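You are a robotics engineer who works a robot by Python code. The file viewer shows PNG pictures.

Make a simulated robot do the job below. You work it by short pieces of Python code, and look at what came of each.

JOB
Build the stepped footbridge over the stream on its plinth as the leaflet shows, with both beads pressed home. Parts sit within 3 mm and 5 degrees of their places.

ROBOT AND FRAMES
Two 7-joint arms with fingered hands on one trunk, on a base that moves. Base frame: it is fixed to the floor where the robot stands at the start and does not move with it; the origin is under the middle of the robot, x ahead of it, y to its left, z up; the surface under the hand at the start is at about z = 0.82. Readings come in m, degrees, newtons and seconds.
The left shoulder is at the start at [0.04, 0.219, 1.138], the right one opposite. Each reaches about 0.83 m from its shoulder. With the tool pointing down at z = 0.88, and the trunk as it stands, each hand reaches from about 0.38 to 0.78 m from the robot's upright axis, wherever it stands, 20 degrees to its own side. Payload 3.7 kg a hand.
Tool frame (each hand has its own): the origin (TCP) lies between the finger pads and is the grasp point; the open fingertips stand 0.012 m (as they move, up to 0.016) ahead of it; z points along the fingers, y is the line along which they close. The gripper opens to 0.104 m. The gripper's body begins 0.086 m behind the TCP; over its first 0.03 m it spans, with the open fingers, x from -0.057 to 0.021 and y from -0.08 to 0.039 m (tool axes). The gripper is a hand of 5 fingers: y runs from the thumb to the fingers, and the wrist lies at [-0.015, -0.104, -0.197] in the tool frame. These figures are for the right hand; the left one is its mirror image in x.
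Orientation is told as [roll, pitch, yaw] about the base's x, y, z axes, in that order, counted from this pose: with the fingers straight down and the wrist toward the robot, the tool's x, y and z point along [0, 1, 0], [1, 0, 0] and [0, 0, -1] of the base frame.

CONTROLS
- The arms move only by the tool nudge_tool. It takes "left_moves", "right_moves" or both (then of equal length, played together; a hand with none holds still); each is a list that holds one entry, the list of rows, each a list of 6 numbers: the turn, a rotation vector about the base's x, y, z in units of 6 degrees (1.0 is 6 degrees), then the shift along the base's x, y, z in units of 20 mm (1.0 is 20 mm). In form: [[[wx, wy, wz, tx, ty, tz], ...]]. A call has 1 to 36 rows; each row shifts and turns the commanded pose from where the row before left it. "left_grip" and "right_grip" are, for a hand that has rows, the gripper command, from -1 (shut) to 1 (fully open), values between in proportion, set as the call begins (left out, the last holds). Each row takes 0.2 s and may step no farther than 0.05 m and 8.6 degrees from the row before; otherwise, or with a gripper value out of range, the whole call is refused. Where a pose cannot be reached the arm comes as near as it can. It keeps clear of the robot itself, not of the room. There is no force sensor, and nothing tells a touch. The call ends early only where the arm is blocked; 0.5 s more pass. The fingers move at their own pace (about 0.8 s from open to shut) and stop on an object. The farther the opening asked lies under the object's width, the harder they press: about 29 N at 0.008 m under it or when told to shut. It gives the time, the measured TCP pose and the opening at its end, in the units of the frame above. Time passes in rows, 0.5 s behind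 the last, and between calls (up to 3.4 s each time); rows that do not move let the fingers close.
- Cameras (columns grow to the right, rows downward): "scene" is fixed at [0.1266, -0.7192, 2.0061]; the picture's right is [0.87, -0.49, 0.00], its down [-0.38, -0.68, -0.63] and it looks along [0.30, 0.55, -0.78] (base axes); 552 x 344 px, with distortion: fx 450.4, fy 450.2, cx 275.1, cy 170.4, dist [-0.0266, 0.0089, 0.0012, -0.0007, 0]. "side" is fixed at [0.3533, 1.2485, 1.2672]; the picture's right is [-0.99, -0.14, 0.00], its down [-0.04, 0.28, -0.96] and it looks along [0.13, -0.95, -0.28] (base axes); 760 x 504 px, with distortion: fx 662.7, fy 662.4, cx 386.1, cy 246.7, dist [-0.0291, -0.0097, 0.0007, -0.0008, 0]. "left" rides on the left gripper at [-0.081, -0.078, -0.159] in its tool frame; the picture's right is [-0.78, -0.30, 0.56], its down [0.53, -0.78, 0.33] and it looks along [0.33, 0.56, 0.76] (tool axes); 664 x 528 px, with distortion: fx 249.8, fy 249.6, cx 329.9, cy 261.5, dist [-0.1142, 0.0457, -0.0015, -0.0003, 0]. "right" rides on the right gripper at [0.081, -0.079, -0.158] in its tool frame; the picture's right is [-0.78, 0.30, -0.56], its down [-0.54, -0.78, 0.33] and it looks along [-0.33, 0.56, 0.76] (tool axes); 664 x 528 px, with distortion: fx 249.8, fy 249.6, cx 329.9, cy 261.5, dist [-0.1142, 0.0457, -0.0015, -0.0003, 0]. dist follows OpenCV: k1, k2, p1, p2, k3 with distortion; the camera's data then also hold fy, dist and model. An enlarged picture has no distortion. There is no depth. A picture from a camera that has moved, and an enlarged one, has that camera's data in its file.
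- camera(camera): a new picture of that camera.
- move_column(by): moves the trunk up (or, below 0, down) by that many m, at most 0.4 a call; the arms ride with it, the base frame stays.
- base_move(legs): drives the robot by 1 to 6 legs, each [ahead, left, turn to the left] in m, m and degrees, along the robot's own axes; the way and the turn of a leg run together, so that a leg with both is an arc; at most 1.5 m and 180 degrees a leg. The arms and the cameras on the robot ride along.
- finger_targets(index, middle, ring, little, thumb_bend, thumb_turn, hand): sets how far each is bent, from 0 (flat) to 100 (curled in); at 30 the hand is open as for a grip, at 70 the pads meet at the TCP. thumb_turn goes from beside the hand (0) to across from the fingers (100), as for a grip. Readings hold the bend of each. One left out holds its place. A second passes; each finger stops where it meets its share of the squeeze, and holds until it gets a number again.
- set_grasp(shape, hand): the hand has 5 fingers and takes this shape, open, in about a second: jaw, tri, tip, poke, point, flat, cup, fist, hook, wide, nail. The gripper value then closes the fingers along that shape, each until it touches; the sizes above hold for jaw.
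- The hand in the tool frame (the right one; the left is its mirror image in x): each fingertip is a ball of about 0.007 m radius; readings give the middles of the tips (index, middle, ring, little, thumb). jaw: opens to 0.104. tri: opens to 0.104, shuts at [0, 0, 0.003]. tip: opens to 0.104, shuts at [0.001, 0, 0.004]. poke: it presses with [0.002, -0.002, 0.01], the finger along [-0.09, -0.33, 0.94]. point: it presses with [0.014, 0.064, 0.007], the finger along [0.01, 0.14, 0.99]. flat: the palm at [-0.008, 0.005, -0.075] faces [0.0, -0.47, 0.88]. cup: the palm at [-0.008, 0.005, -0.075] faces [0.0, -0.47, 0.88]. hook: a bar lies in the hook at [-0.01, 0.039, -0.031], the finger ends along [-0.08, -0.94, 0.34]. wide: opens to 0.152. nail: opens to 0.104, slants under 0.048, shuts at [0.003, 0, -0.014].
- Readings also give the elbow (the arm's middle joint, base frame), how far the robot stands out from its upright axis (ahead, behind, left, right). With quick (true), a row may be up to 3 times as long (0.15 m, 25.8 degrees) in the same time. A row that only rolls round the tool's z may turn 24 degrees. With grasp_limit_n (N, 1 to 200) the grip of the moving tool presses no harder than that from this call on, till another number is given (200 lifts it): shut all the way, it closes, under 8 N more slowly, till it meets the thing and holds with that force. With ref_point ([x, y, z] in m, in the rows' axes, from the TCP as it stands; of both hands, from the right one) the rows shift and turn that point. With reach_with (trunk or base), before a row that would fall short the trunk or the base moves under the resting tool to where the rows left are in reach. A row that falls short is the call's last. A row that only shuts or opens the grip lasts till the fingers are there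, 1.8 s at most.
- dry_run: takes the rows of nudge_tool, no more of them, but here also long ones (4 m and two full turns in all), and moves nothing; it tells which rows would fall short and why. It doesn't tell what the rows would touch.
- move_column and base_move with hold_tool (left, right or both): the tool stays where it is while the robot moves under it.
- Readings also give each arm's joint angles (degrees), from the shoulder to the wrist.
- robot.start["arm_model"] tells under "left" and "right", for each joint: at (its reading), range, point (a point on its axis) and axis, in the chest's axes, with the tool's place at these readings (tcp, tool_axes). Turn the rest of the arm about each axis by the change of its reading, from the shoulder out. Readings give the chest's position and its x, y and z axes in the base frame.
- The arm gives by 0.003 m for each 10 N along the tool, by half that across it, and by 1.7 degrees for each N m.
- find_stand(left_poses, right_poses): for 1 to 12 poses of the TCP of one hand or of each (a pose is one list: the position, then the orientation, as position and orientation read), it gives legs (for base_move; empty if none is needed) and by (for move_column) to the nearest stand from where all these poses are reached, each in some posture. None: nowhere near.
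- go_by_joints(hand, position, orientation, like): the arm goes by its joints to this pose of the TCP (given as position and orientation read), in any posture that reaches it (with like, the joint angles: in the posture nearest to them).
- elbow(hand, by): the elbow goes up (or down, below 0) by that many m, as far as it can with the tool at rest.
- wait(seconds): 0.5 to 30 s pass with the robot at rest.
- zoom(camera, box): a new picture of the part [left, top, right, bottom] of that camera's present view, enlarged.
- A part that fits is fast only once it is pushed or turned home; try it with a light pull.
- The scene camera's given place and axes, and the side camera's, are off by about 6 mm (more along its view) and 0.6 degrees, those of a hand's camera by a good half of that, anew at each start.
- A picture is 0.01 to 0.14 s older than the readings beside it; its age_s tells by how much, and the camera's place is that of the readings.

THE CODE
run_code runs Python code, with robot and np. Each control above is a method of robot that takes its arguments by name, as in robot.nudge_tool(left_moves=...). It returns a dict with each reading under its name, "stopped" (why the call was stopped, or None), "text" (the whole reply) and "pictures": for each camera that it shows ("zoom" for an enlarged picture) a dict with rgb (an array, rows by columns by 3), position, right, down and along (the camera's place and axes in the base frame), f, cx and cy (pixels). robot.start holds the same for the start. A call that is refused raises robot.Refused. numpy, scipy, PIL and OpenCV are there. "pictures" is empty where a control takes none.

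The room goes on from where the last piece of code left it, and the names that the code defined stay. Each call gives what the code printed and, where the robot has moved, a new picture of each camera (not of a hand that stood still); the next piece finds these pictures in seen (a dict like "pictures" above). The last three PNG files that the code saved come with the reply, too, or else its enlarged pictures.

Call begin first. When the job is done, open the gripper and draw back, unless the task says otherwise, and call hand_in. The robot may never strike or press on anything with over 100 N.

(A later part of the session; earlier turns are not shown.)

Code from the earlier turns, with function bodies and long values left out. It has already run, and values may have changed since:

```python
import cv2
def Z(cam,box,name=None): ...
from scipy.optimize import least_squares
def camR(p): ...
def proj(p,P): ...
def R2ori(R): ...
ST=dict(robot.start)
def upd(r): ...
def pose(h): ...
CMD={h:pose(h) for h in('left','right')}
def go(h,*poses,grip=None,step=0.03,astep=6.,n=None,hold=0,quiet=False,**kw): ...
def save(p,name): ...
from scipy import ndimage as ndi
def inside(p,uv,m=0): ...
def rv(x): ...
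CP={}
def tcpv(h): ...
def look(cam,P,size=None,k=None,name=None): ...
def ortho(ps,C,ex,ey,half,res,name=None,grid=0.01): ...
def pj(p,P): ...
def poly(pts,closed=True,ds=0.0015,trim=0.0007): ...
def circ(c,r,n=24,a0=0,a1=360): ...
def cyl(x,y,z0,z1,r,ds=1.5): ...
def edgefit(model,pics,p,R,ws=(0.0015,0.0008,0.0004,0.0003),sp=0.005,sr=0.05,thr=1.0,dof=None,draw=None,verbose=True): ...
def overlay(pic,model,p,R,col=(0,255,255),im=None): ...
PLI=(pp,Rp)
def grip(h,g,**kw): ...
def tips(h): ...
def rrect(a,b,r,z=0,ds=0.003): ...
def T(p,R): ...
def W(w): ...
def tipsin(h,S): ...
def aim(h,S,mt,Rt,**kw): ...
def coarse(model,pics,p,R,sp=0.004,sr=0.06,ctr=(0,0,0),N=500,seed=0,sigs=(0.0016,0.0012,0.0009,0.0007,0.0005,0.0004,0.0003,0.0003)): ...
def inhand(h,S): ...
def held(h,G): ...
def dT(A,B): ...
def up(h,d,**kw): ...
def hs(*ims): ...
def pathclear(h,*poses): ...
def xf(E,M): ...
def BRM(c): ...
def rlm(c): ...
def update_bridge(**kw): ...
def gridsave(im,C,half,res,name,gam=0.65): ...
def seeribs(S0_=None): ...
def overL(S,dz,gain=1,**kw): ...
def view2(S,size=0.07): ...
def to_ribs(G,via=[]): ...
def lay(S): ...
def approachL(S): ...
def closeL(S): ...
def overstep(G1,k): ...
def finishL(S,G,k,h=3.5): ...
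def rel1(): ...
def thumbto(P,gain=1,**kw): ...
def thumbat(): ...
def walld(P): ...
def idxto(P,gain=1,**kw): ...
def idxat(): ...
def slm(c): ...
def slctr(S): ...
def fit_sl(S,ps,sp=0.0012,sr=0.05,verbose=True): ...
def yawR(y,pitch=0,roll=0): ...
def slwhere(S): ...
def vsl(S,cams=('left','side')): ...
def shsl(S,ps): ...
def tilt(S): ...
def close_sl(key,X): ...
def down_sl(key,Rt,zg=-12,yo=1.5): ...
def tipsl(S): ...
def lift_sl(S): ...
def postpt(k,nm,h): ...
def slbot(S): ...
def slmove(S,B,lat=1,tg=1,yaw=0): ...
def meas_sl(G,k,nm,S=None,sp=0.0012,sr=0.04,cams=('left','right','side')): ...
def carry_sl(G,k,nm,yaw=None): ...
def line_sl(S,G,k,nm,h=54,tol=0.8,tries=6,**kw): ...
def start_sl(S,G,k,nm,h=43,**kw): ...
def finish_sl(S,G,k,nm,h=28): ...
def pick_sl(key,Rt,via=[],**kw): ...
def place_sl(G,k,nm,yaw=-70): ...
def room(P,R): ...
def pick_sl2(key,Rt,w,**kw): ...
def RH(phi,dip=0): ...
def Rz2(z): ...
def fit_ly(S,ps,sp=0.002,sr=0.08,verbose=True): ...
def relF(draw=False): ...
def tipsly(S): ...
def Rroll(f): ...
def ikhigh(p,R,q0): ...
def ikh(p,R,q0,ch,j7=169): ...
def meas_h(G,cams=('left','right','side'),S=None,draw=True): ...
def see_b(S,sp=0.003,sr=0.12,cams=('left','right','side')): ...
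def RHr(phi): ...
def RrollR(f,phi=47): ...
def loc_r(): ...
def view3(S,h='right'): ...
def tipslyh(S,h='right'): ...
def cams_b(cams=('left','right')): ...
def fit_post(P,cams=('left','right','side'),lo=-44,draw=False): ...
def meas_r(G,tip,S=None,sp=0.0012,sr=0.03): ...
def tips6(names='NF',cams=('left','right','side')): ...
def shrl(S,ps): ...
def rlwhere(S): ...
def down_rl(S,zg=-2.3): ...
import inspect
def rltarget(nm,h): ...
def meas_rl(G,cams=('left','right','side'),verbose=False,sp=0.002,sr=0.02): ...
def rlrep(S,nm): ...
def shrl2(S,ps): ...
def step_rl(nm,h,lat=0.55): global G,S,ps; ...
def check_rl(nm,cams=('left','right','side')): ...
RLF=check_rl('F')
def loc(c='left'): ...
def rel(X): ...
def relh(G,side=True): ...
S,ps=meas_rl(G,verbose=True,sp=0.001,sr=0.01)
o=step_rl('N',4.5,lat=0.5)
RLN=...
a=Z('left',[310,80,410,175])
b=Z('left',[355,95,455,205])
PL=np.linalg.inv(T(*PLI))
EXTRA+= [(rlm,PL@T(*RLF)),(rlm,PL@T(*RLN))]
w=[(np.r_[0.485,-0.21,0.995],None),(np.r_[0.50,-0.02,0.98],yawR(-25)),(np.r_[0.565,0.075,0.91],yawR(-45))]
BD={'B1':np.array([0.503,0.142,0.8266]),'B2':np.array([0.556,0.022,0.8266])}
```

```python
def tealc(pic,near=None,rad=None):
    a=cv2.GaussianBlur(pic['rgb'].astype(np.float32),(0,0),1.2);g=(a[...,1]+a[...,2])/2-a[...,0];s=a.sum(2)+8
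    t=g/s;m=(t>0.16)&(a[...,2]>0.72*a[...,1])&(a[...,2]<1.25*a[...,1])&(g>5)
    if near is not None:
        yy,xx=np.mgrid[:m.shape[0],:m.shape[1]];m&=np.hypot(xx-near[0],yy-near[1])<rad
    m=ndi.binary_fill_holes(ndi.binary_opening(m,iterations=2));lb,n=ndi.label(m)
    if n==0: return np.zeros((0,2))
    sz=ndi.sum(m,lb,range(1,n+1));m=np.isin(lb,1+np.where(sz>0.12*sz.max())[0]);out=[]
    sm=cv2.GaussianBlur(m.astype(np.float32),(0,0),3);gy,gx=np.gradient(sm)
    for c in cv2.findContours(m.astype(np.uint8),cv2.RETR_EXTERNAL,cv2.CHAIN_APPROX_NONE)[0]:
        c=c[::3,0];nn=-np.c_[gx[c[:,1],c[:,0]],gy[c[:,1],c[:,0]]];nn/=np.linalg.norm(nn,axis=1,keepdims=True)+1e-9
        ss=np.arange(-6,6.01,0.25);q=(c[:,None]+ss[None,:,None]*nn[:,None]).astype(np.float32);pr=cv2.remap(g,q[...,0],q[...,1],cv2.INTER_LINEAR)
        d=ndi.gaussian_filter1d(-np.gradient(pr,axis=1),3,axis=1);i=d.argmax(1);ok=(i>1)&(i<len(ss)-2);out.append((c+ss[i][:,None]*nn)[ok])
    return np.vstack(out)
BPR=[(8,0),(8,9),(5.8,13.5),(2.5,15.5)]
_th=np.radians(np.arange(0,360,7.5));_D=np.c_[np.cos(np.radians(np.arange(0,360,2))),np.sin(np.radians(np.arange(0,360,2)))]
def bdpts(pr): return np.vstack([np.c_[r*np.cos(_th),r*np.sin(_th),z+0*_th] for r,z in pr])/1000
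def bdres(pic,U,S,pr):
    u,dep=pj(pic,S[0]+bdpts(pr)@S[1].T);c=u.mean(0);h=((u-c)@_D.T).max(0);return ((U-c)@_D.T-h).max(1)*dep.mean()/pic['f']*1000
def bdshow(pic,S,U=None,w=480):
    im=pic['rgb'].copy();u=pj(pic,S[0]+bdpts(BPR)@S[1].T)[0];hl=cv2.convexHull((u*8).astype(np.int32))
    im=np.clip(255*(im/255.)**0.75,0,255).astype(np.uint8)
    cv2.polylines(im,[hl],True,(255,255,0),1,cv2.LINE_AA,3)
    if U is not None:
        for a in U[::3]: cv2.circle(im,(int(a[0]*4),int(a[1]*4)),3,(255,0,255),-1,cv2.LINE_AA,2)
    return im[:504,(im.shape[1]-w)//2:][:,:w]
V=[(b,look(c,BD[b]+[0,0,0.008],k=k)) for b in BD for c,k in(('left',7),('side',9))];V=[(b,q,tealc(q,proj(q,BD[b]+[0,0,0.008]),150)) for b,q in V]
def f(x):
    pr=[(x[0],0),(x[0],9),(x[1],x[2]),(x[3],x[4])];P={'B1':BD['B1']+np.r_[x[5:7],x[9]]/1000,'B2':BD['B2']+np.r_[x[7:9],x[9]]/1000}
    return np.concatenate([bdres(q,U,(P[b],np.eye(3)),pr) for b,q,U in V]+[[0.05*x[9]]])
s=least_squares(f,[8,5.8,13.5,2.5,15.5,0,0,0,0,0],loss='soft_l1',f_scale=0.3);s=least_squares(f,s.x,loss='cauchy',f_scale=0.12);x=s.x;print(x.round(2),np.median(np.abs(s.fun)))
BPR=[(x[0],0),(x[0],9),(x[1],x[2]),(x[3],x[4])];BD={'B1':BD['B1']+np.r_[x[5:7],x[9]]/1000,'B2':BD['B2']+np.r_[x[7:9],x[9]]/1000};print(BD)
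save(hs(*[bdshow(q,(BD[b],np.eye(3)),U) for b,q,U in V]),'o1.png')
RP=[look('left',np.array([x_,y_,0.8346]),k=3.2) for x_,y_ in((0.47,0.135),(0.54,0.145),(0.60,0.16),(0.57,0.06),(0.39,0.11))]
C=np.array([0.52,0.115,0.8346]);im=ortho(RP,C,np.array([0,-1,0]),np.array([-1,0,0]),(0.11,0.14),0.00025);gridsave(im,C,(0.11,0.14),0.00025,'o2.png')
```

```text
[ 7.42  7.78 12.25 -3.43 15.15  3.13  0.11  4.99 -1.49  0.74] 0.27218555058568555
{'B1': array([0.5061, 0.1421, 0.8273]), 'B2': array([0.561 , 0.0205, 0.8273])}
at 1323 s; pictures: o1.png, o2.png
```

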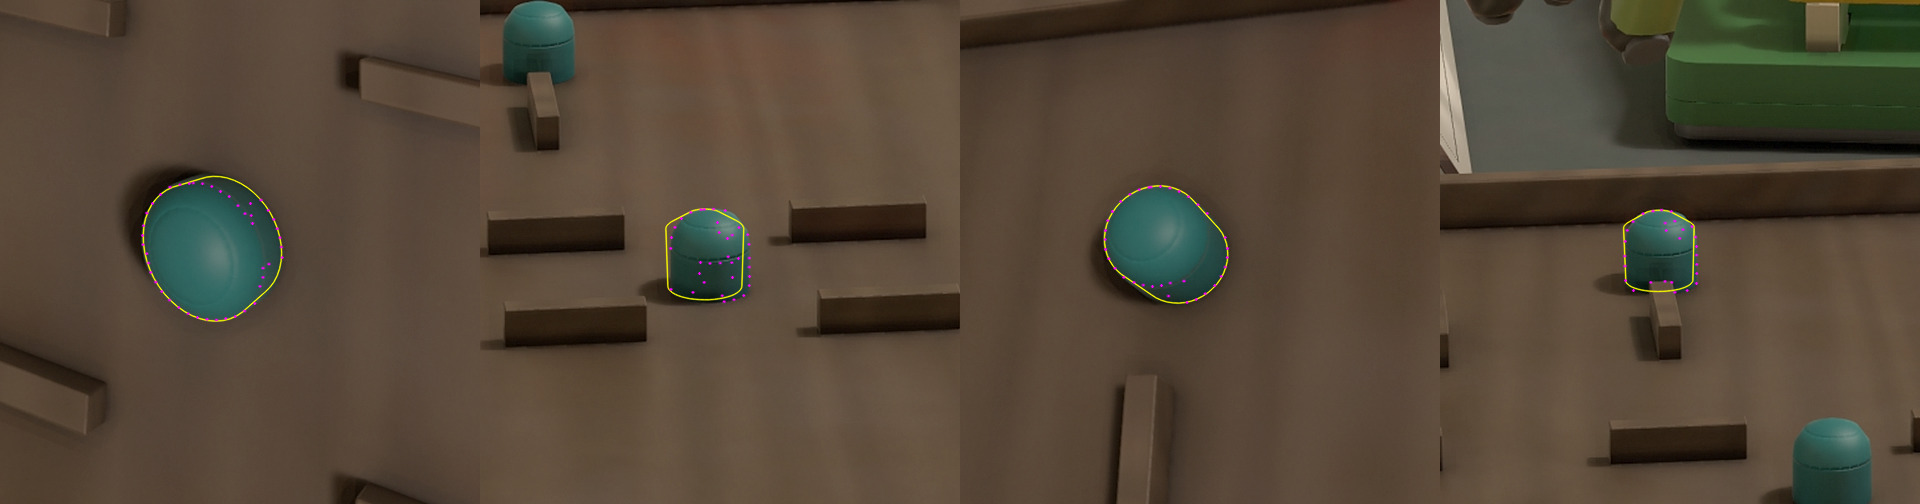

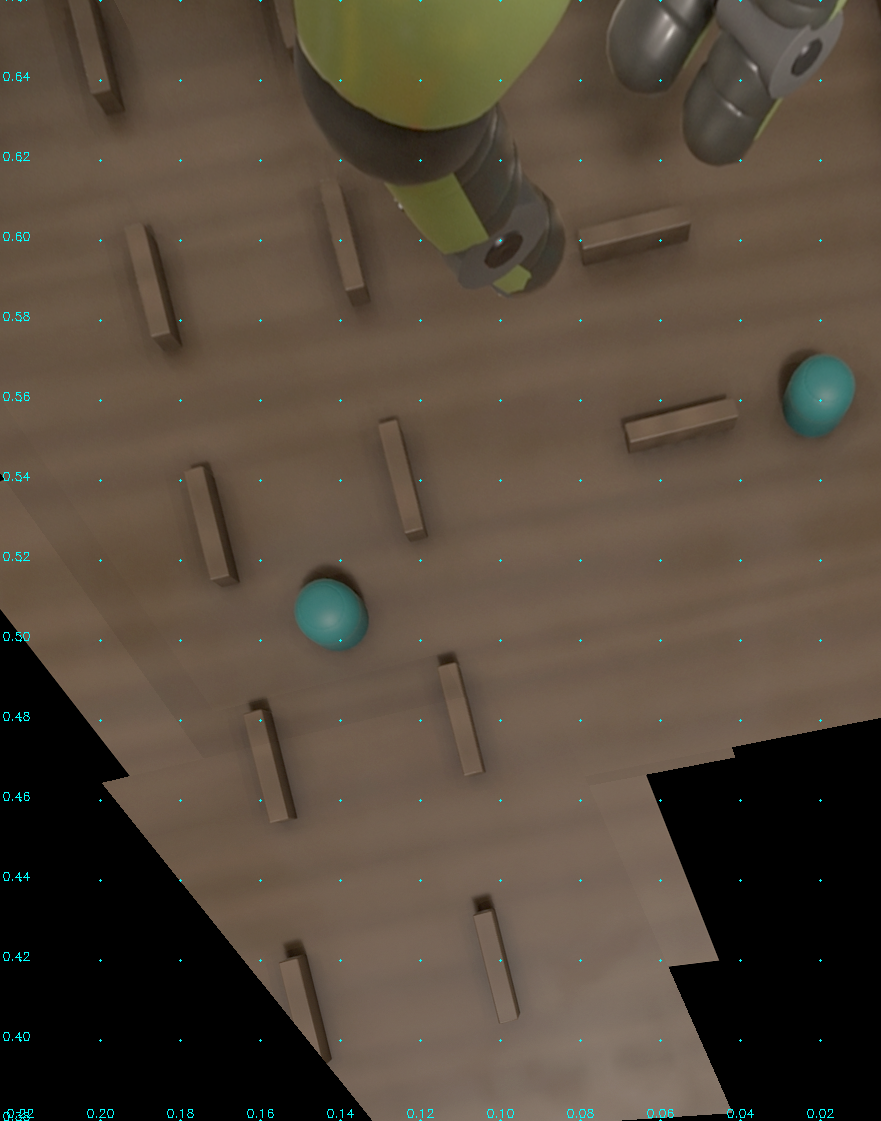

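```python
def tealg(pic):
    if 'tg' not in pic:
        a=cv2.GaussianBlur(pic['rgb'].astype(np.float32),(0,0),1.0);s=a.sum(2)+20
        pic['tg']=np.clip((np.minimum(a[...,1],a[...,2]*1.15)-a[...,0])/s,-0.12,0.10)
    return pic['tg']
def bdedge(pic,S,pr,wmm=1.5,thr=0.07):
    u,dep=pj(pic,S[0]+bdpts(pr)@S[1].T);hl=cv2.convexHull(u.astype(np.float32))[:,0].astype(float);hl=np.vstack([hl,hl[:1]])
    L=np.r_[0,np.cumsum(np.linalg.norm(np.diff(hl,axis=0),axis=1))];t=np.linspace(0,L[-1],90,endpoint=False);c=np.c_[np.interp(t,L,hl[:,0]),np.interp(t,L,hl[:,1])]
    tt=np.roll(c,-1,0)-np.roll(c,1,0);nn=np.c_[tt[:,1],-tt[:,0]];nn/=np.linalg.norm(nn,axis=1,keepdims=True);nn*=np.sign(((c-c.mean(0))*nn).sum(1))[:,None]
    wp=max(5,wmm/1000*pic['f']/dep.mean());ss=np.arange(-wp-3,wp+3.01,0.25);q=(c[:,None]+ss[None,:,None]*nn[:,None]).astype(np.float32)
    pr_=cv2.remap(tealg(pic),q[...,0],q[...,1],cv2.INTER_LINEAR);d=pr_[:,:-16]-pr_[:,16:];s2=ss[8:-8];d=ndi.gaussian_filter1d(d,2,axis=1);i=d.argmax(1);ar=np.arange(len(i))
    ok=(i>0)&(i<len(s2)-1)&(d[ar,i]>thr)&(pr_[ar,i]>0.01);return (c+s2[i][:,None]*nn)[ok]
BD={'B1':np.array([0.5055,0.1421,0.8266]),'B2':np.array([0.5605,0.0205,0.8266])}
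x=np.r_[8,5.6,13.2,2.4,15.6,np.zeros(12)];V=[(b,q) for b,q,_ in V]
def unp(x): return [(x[0],0),(x[0],9),(x[1],x[2]),(x[3],x[4])],[(BD[b]+x[5+3*i:8+3*i]/1000,np.eye(3)) for i,(b,q) in enumerate(V)]
for w_ in (2.5,1.2,0.7):
    pr,SS=unp(x);UU=[bdedge(q,S_,pr,w_) for (b,q),S_ in zip(V,SS)]
    def f(x):
        pr,SS=unp(x);return np.concatenate([bdres(q,U,S_,pr) for (b,q),U,S_ in zip(V,UU,SS)]+[0.05*x[5:],[0.1*(x[3]-2.4)]])
    s=least_squares(f,x,loss='cauchy',f_scale=0.15);x=s.x;print(x.round(2),np.median(np.abs(s.fun)),[len(U) for U in UU])
BPR,SS=unp(x)
save(hs(*[bdshow(q,S_,U) for (b,q),U,S_ in zip(V,UU,SS)]),'o1.png')
```

```text
[ 7.93  7.69 11.7   5.43 15.07  0.58 -0.1   2.49 -0.23 -1.97 -0.43  0.28  0.17  2.34 -0.2   1.14  0.67] 0.03533129585117484 [86, 90, 90, 80]
[ 7.94  7.7  11.7   5.43 15.08  0.64 -0.03  2.2  -0.16 -2.44 -0.62  0.38  0.13  2.11 -0.25  1.43  0.76] 0.04349585969277949 [85, 90, 90, 80]
[ 7.94  7.7  11.7   5.43 15.08  0.61 -0.07  2.32 -0.15 -2.49 -0.64  0.39  0.12  2.1  -0.25  1.42  0.76] 0.04044164762670291 [85, 90, 90, 80]
at 1323 s; pictures: o1.png
```

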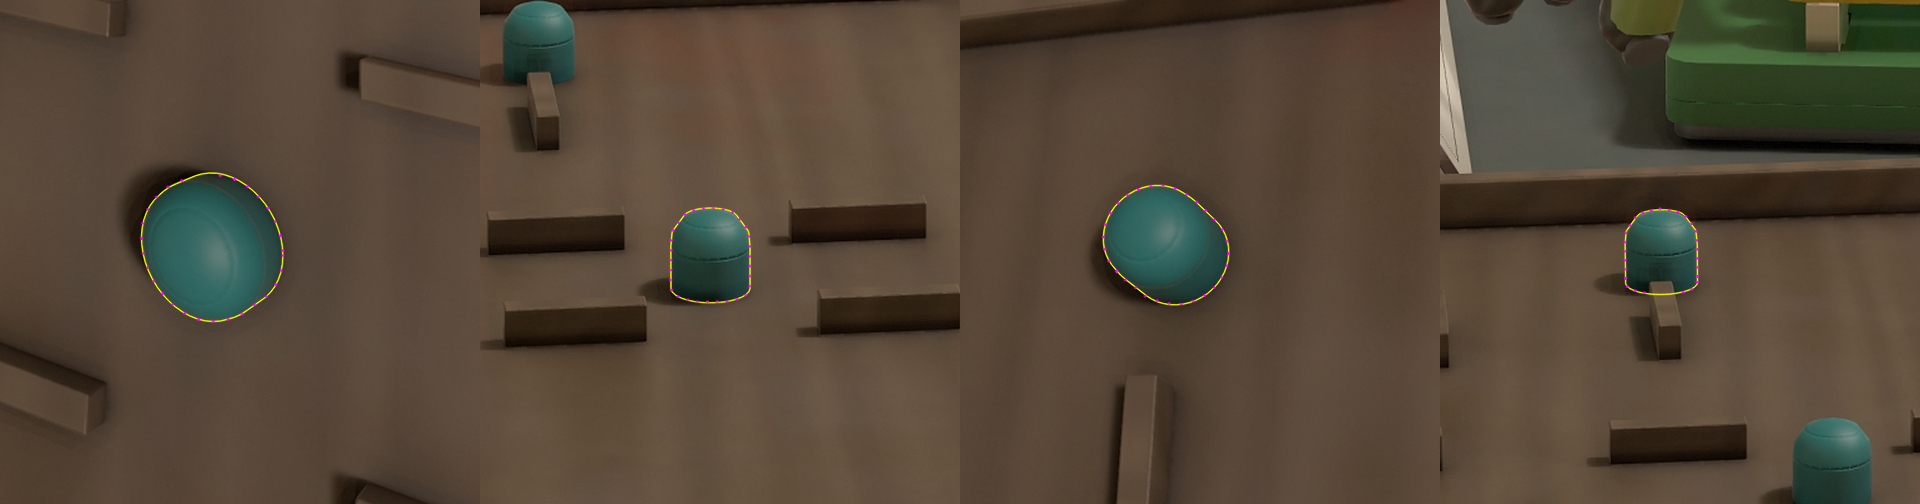

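```python
Rt_=rv([0,0,np.radians(14.1)]);Rt2=rv([0,0,np.radians(104.1)])
RIB=[[np.array([x_,y_,0.8346]),Rt_] for x_,y_ in((0.4185,0.101),(0.4805,0.110),(0.5405,0.1245),(0.601,0.1395),(0.407,0.149),(0.4685,0.1585),(0.529,0.173),(0.590,0.188))]+[[np.array([x_,y_,0.8346]),Rt2] for x_,y_ in((0.556,0.055),(0.6035,0.0665))]
def ribm(c):
    E=[poly([(-14,-2,0),(14,-2,0),(14,2,0),(-14,2,0)],ds=0.002,trim=0.0006)]
    if abs(c[1])>0.3*c[2]: s_=np.sign(c[1]);E.append(poly([(-14,2*s_,0),(-14,2*s_,-8),(14,2*s_,-8),(14,2*s_,0)],False,ds=0.002))
    if abs(c[0])>0.3*c[2]: s_=np.sign(c[0]);E.append(poly([(14*s_,-2,0),(14*s_,-2,-8),(14*s_,2,-8),(14*s_,2,0)],False,ds=0.002))
    return np.vstack(E)
SP=[look('side',np.array([x_,y_,0.83]),k=6.5) for x_,y_ in((0.45,0.125),(0.56,0.125))]
out=[]
for r_ in RIB:
    p_,_=coarse(ribm,SP,r_[0],r_[1],sp=0.001,sr=0.001,N=150,sigs=(0.0008,0.0005,0.0003))
    ps_=[q for q in SP if inside(q,proj(q,r_[0]))]
    c_=SP[0]['position'];p_=c_+(p_-c_)*(0.8346-c_[2])/(p_[2]-c_[2])
    p_,_=edgefit(ribm,ps_,p_,r_[1],ws=(0.0008,0.0004,0.0003),dof=(1,1,0,0,0,0),verbose=False);out.append(p_);print(p_.round(4),((p_-r_[0])*1000).round(1),(Rt_.T@p_*1000).round(1))
ims=[]
for q in SP:
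    im=np.clip(255*(q['rgb']/255.)**0.6,0,255).astype(np.uint8)
    for p_,r_ in zip(out,RIB): im=overlay(q,ribm,p_,r_[1],im=im)
    ims.append(im)
save(hs(*ims),'o1.png')
```

```text
[0.4178 0.1001 0.8346] [-0.7 -0.9  0. ] [429.6  -4.7 834.6]
[0.4793 0.1094 0.8346] [-1.2 -0.6  0. ] [491.6 -10.6 834.6]
[0.5395 0.1245 0.8346] [-1. -0.  0.] [553.6 -10.7 834.6]
[0.5995 0.1394 0.8346] [-1.5 -0.1  0. ] [615.3 -10.9 834.6]
[0.4058 0.1482 0.8346] [-1.2 -0.8  0. ] [429.7  44.9 834.6]
[0.4675 0.1575 0.8346] [-1. -1.  0.] [491.8  38.8 834.6]
[0.5275 0.1725 0.8346] [-1.5 -0.5  0. ] [553.7  38.8 834.6]
[0.5877 0.1875 0.8346] [-2.3 -0.5  0. ] [615.7  38.7 834.6]
[0.5541 0.0547 0.8346] [-1.9 -0.3  0. ] [550.7 -81.9 834.6]
[0.602  0.0668 0.8346] [-1.5  0.3  0. ] [600.1 -81.9 834.6]
at 1323 s; pictures: o1.png
```

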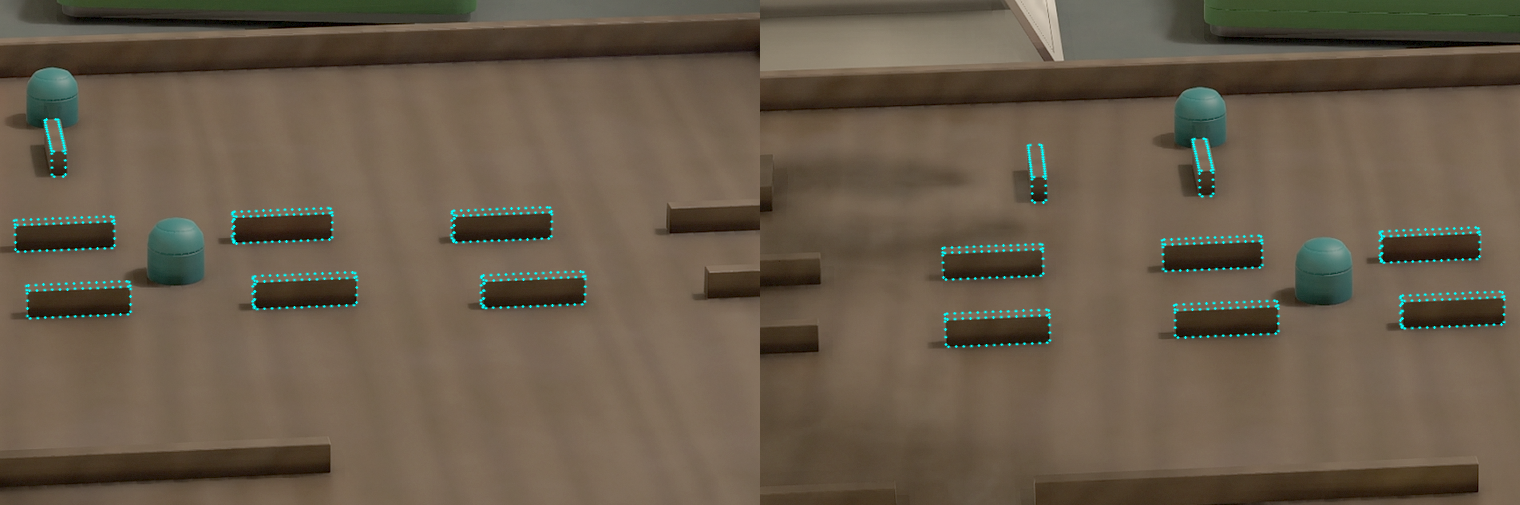

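```python
for p_,r_ in zip(out,RIB): r_[0]=p_
TC=np.array([0.52,0.11,0.8346])
def TRM(c): return np.vstack([xf(ribm(R_.T@(c+TC-p_)),T(p_-TC,R_)) for p_,R_ in RIB])
def loct(pts,verbose=False,show=False):
    cam='left';CP.pop(cam,None);ps=[look(cam,np.array([x_,y_,0.833]),0.05) for x_,y_ in pts]
    p,R=coarse(TRM,ps,TC,np.eye(3),sp=0.0015,sr=0.002,N=200,sigs=(0.0012,0.0008,0.0005,0.0003))
    p,R=edgefit(TRM,ps,p,R,sp=0.002,sr=0.002,ws=(0.0007,0.0004,0.0003),verbose=verbose)
    dR=R.T;c,Rc=ps[0]['position'],camR(ps[0]);c2=TC+dR@(c-p);R2=Rc@dR.T;CP[cam]=(c2,R2,ST['time'])
    for q in ps: q['position']=c2;q['right'],q['down'],q['along']=R2
    if verbose: print('tcp shift',((tcpv(cam)[0]-pose(cam)[0])*1000).round(1))
    if show: save(hs(*[overlay(q,TRM,TC,np.eye(3),im=np.clip(255*(q['rgb']/255.)**0.7,0,255).astype(np.uint8)) for q in ps]),'o2.png')
def fitbd(S,ps,tiltfree=True,sp=1.5,sr=4.,ws=(2.5,1.2,0.7),zfix=False,verbose=False):
    x=np.zeros(5);p0,Ra=S;ctr=np.array([0,0,0.008]);C=p0+Ra@ctr
    def mk(x): R=rv(np.radians([x[3],x[4],0]))@Ra;return C+x[:3]/1000-R@ctr,R
    sg=np.r_[sp,sp,0.02 if zfix else sp,[sr if tiltfree else 0.02]*2]
    for w_ in ws:
        UU=[bdedge(q,mk(x),BPR,w_) for q in ps]
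        def f(x):
            r=[bdres(q,U,mk(x),BPR) for q,U in zip(ps,UU) if len(U)];r=np.concatenate(r)
            rr=np.sign(r)*np.sqrt(np.log1p((r/np.where(r>0,0.2,0.12))**2))*np.where(r>0,0.2,0.12)/0.15
            return np.r_[rr*0.5,x/sg]
        s=least_squares(f,x);x=s.x
    S=mk(x);r=[bdres(q,U,S,BPR) if len(U) else np.zeros(0) for q,U in zip(ps,UU)]
    if verbose: print('bead inl',[(int((np.abs(a)<0.2).sum()),len(a)) for a in r],'d',x.round(2))
    save(hs(*[bdshow(q,S,U) for q,U in zip(ps,UU)]),'o1.png');return S
def vbd(S,cams=('left','side')): return [look(c,S[0]+[0,0,0.008],k=8) if c=='side' else look(c,S[0]+[0,0,0.008],0.024) for c in cams]
def tipbd(S):
    p,R=tcpv('left');Y=rv([0,0,np.radians(R2ori(R)[2]-90)]);return ((p+tips('left')@R.T-S[0])@Y*1000).round(1)[[0,1,4]]
PT1=[(0.475,0.135),(0.55,0.075),(0.42,0.12)]
Rb=yawR(12,-2)
grip('left',W(0.028),grasp_limit_n=5)
go('left',(BD['B1']+[0,0,0.05],Rb),step=0.02,astep=5)
loct(PT1,True,True)
Sb=(BD['B1'].copy(),np.eye(3));Sb=fitbd(Sb,vbd(Sb),tiltfree=False,verbose=True);print(Sb[0],tipbd(Sb).tolist())
```

```text
left at [0.5045 0.1424 0.8771] [0.0, -1.6, 11.9] err mm [-1.   0.3  0.5] deg [-0.1  0.4 -0.1] w 0.0266
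edgefit inl 248/488 med 0.099 mm d [ 0.08 -0.2  -0.25] [ 0.31 -0.1  -0.08]
tcp shift [0.7 1.6 0.6]
bead inl [(88, 90), (64, 90)] d [-0.38 -0.19  0.35  0.    0.  ]
[0.5051 0.1419 0.827 ] [[7.2, 20.7, 47.7], [-10.1, 22.0, 47.8], [-2.7, -20.7, 47.4]]
at 1327 s; pictures: scene, left, side, o2.png, o1.png
```

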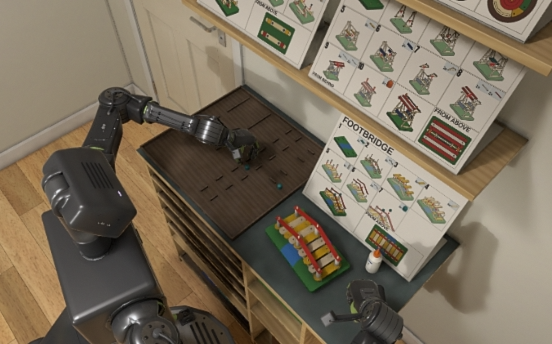

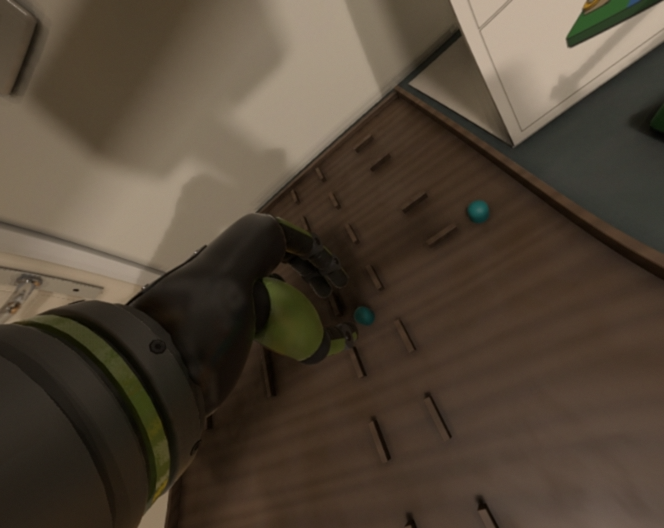

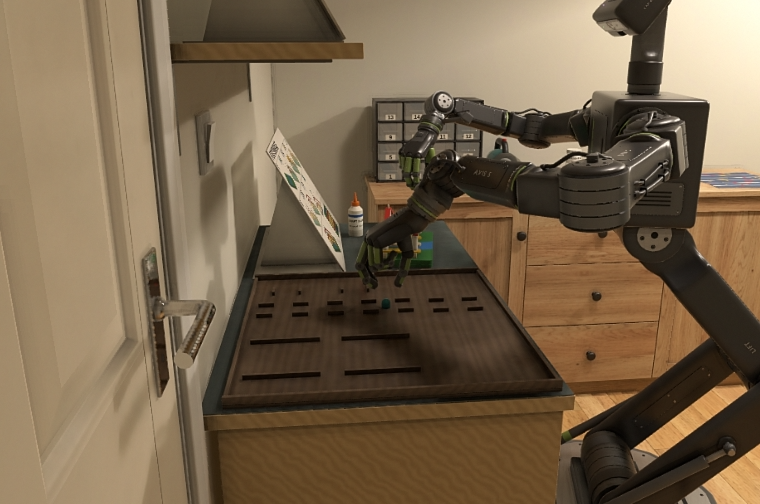

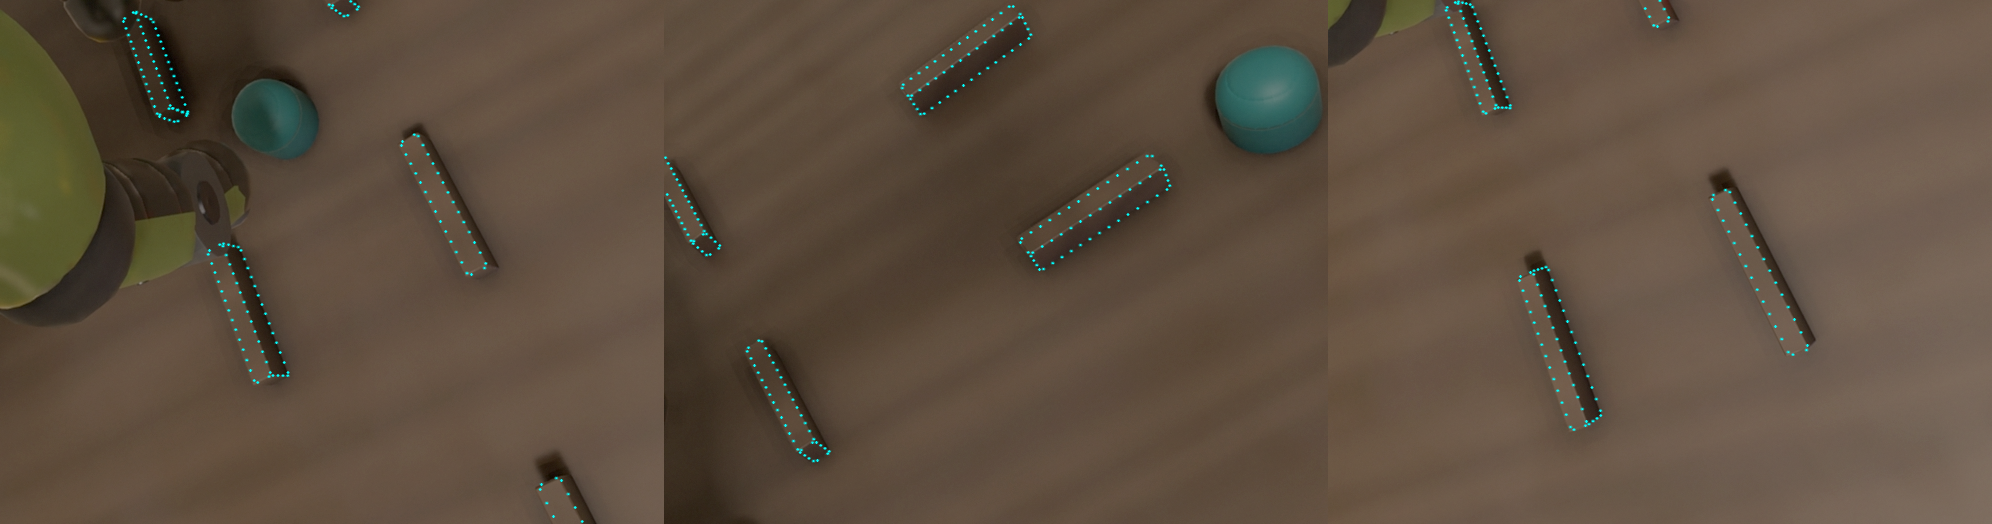

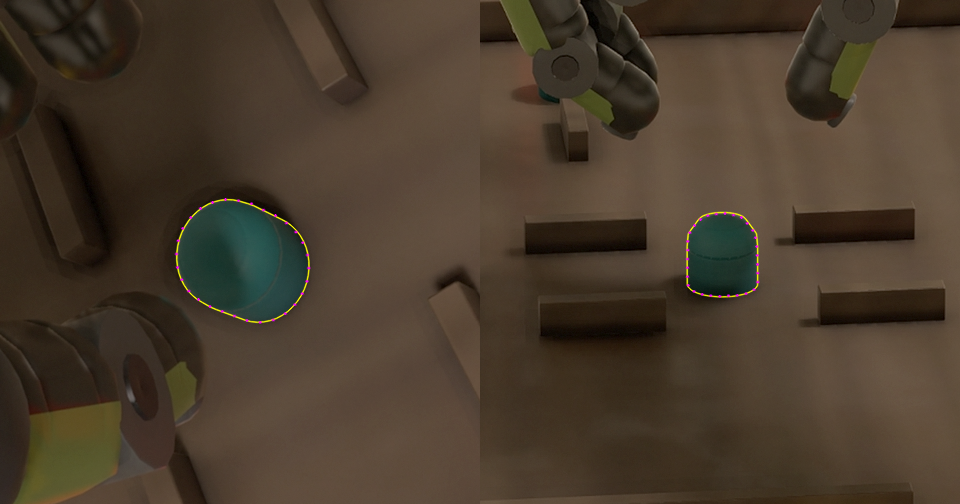

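```python
def down_bd(S,Rt,PT,zg=9.6,yo=1.4):
    off=-yo*Rt[:,1]*[1,1,0];X=S
    def wh():
        loct(PT);X=fitbd(S,vbd(S),tiltfree=False,ws=(1.5,0.7));print(tipbd(X).tolist());return X
    aim('left',X,off+[0,0,26],Rt,step=0.008,quiet=True);X=wh()
    aim('left',X,off+[0,0,zg+3.5],Rt,step=0.004,quiet=True);X=wh()
    aim('left',X,off+[0,0,zg],Rt,gain=0.75,step=0.002,quiet=True)
    for i in range(4):
        X=wh();tp=tipbd(X);m=(tp[:2].mean(0)+tp[2])/2
        if abs(m[0])<0.8 and abs(m[1]+yo)<1.0 and abs(m[2]-zg)<0.7: break
        aim('left',X,off+[0,0,zg],Rt,gain=0.6,quiet=True)
    return X
Xb=down_bd(Sb,Rb,PT1)
```

```text
[[9.8, 19.2, 25.7], [-7.5, 20.4, 26.0], [-0.1, -22.2, 24.9]]
[[8.9, 19.0, 13.4], [-8.4, 20.3, 13.6], [-1.0, -22.4, 12.8]]
[[10.0, 19.0, 10.2], [-7.3, 20.3, 10.4], [0.1, -22.4, 9.5]]
at 1330 s; pictures: scene, left, side, o1.png
```

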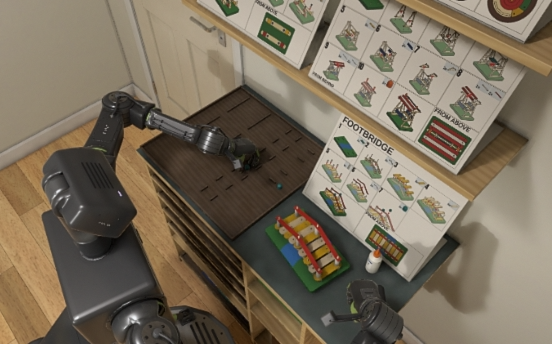

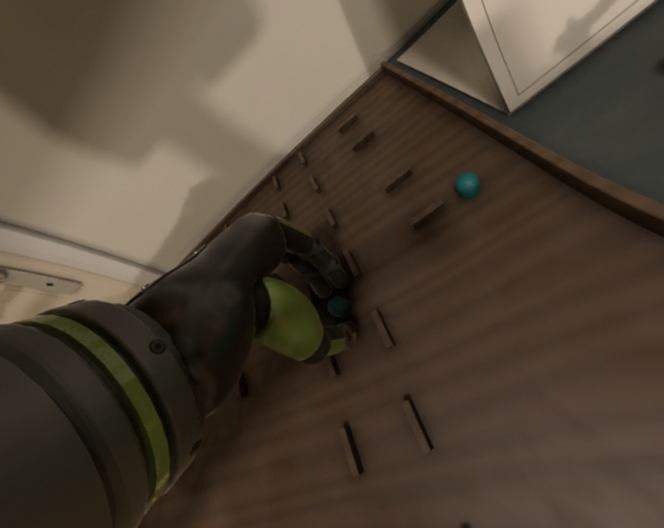

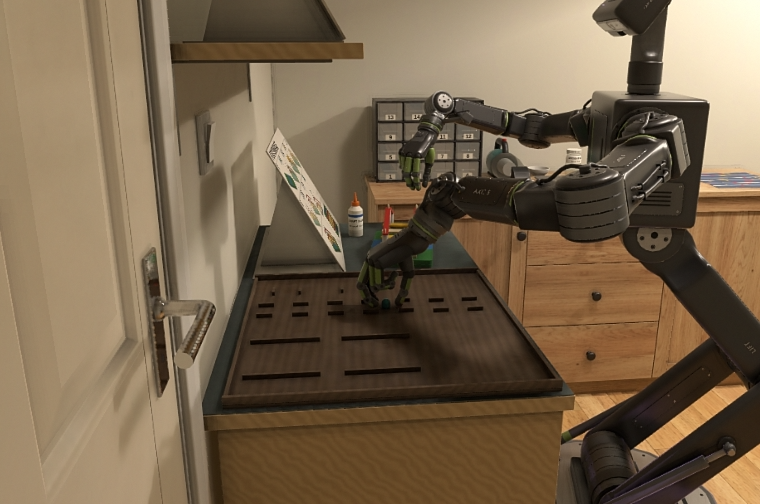

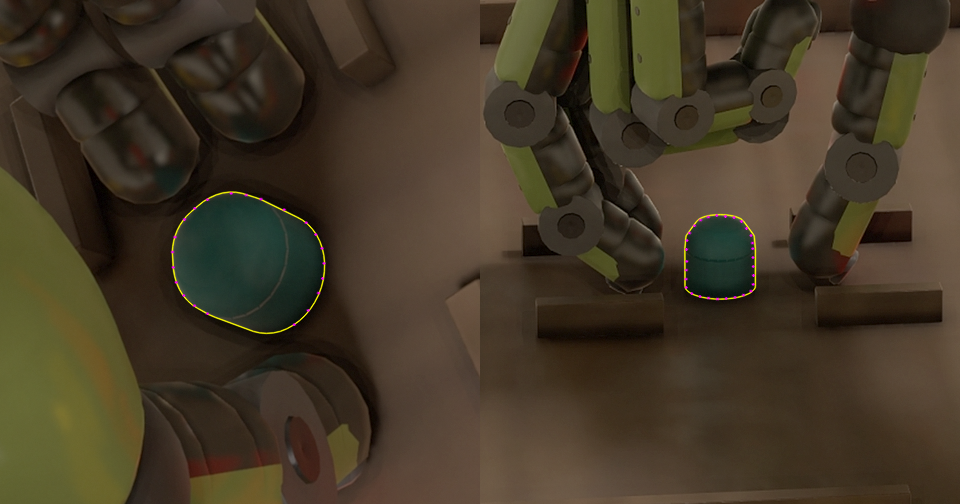

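```python
up('left',[0,0.0003,-0.0011],quiet=True)
loct(PT1);Xb=fitbd(Sb,vbd(Sb),tiltfree=False,ws=(1.5,0.7));print(tipbd(Xb).tolist())
def close_bd(S,PT,wl=(0.020,0.015,0.010),lim=5):
    for w_ in wl:
        grip('left',W(w_),grasp_limit_n=lim);upd(robot.wait(seconds=0.7));loct(PT);S=fitbd(S,vbd(S),verbose=True)
        print(w_,ST['left_gripper_width'],tipbd(S).tolist(),S[0],tilt(S))
        if np.abs(tilt(S)).max()>12 or tipbd(S)[:,2].max()>12.2: print('check');break
    return S
Xb=close_bd(Xb,PT1)
```

```text
[[9.8, 18.8, 10.0], [-7.5, 20.1, 10.2], [-0.3, -22.6, 9.5]]
bead inl [(67, 71), (36, 83)] d [ 0.92  0.38 -0.02  0.82  0.14]
0.02 0.0208 [[9.6, 14.9, 8.9], [-8.2, 15.7, 8.8], [1.0, -19.9, 8.7]] [0.5061 0.1425 0.8267] [ 0.1 -0.8]
bead inl [(32, 44), (45, 66)] d [-0.04 -0.54 -0.   -0.53 -0.72]
0.015 0.0174 [[9.1, 11.1, 10.4], [-9.0, 12.0, 10.0], [0.0, -16.2, 10.1]] [0.5062 0.1419 0.8267] [-0.6 -0.3]
bead inl [(32, 45), (43, 64)] d [0.08 0.01 0.02 0.38 0.7 ]
0.01 0.0174 [[9.2, 11.0, 10.3], [-8.9, 12.0, 9.9], [0.1, -16.2, 10.1]] [0.5061 0.142  0.8268] [ 0.1 -0.7]
at 1335 s; pictures: scene, left, side, o1.png
```

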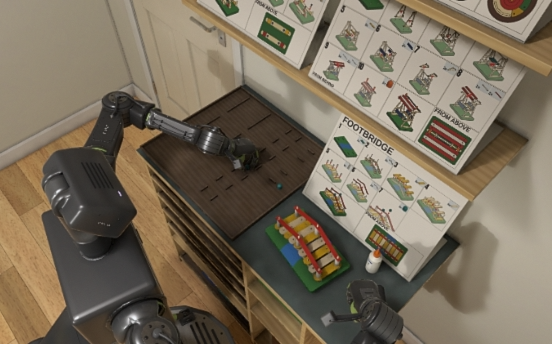

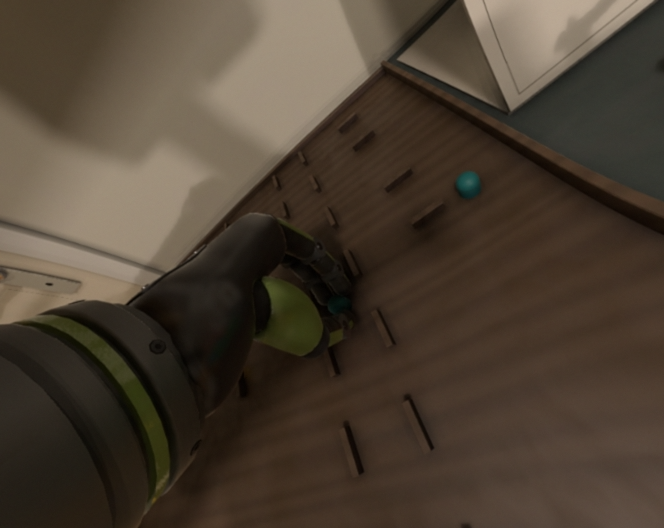

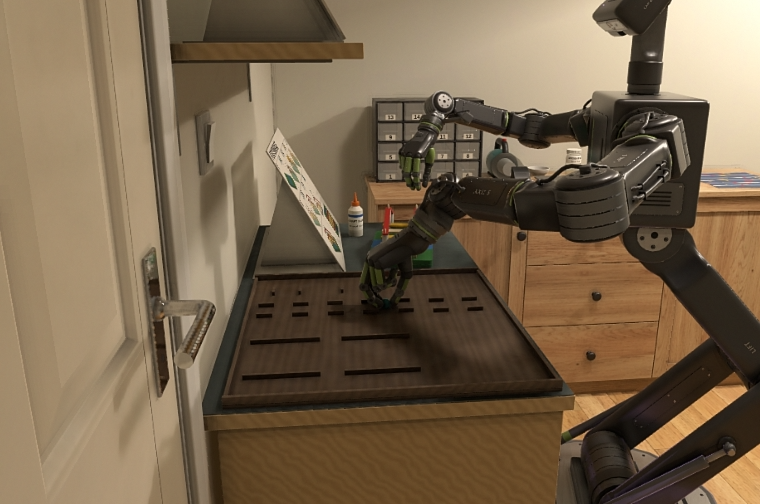

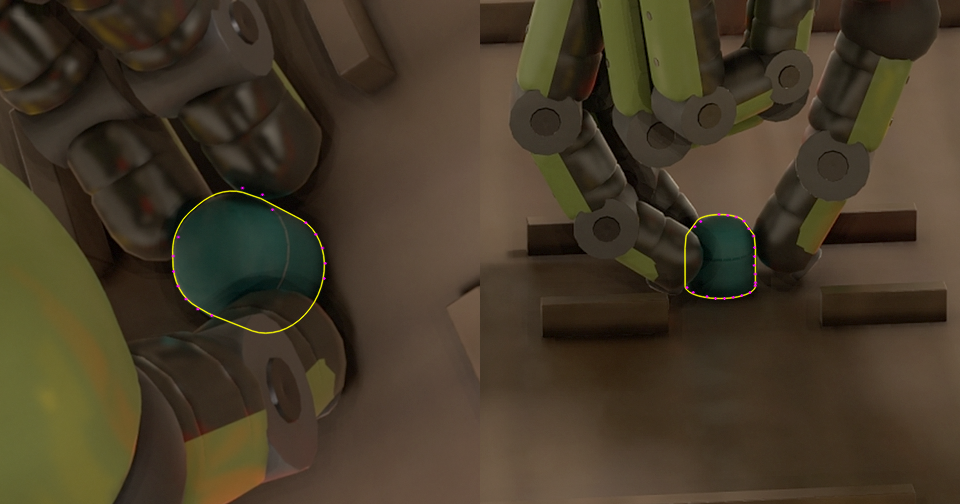

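```python
def lift_bd(S,PT):
    G0=inhand('left',S);up('left',0.016,step=0.004,quiet=True);upd(robot.wait(seconds=1.5));loct(PT)
    S=held('left',G0);S=fitbd(S,vbd(S),verbose=True);print('lifted',ST['left_gripper_width'],tipbd(S).tolist(),S[0],tilt(S));return S,inhand('left',S)
Xb,Gb=lift_bd(Xb,PT1)
```

```text
bead inl [(46, 61), (52, 71)] d [-0.22 -0.09 -0.4   1.41  0.18]
lifted 0.0169 [[9.4, 11.3, 10.7], [-8.7, 12.2, 10.3], [0.2, -15.9, 10.5]] [0.5054 0.142  0.8419] [ 0.4 -2.1]
at 1338 s; pictures: scene, left, side, o1.png
```

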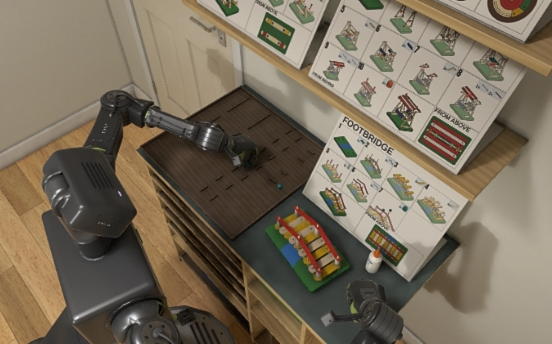

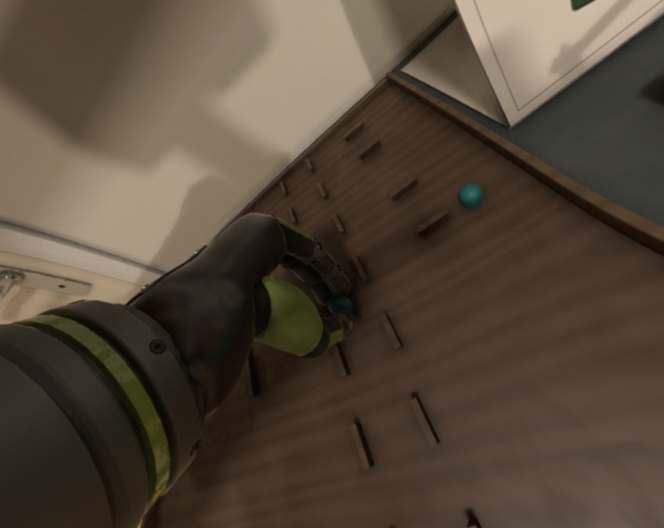

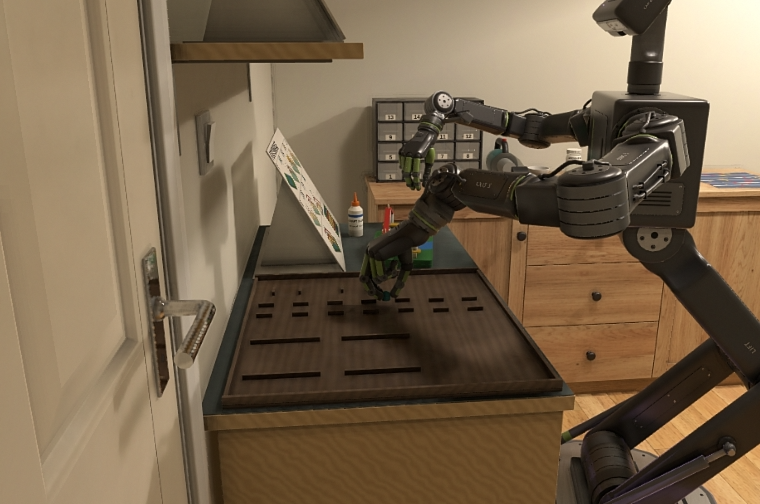

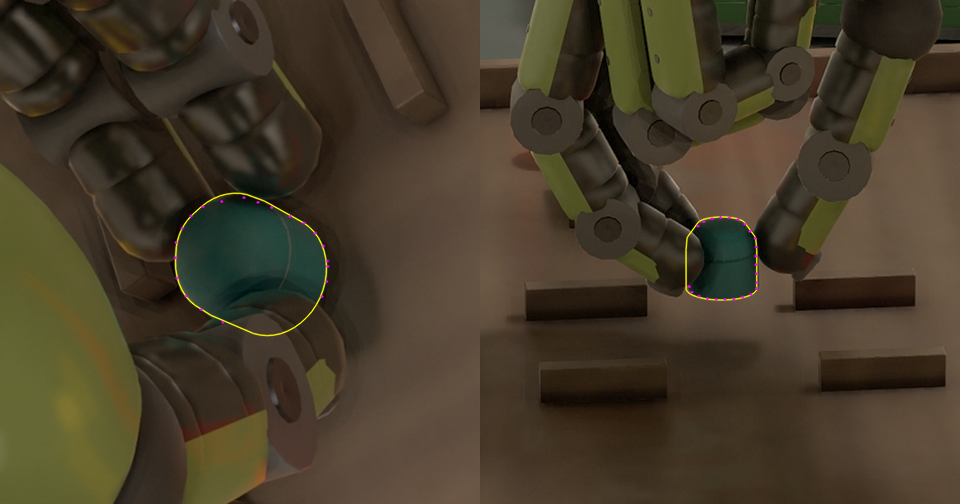

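```python
for i in range(2):
    upd(robot.wait(seconds=4));loct(PT1);Xb=held('left',Gb);Xb=fitbd(Xb,vbd(Xb),verbose=True);print(ST['left_gripper_width'],tipbd(Xb).tolist(),tilt(Xb),dT(Gb,inhand('left',Xb)))
```

```text
bead inl [(40, 59), (46, 69)] d [-0.23 -0.08 -0.05  0.43 -0.  ]
0.0166 [[9.4, 11.5, 10.8], [-8.2, 11.1, 10.8], [0.3, -15.7, 10.6]] [ 0.4 -2.5] (array([-0.2, -0. , -0. ]), array([ 0.4, -0. ,  0. ]))
bead inl [(39, 49), (42, 70)] d [-0.26 -0.08 -0.06  0.46  0.01]
0.0166 [[9.4, 11.5, 10.8], [-8.2, 11.1, 10.8], [0.3, -15.7, 10.6]] [ 0.4 -2.5] (array([-0.3, -0. , -0.1]), array([0.5, 0. , 0. ]))
at 1346 s; pictures: scene, side, o1.png
```

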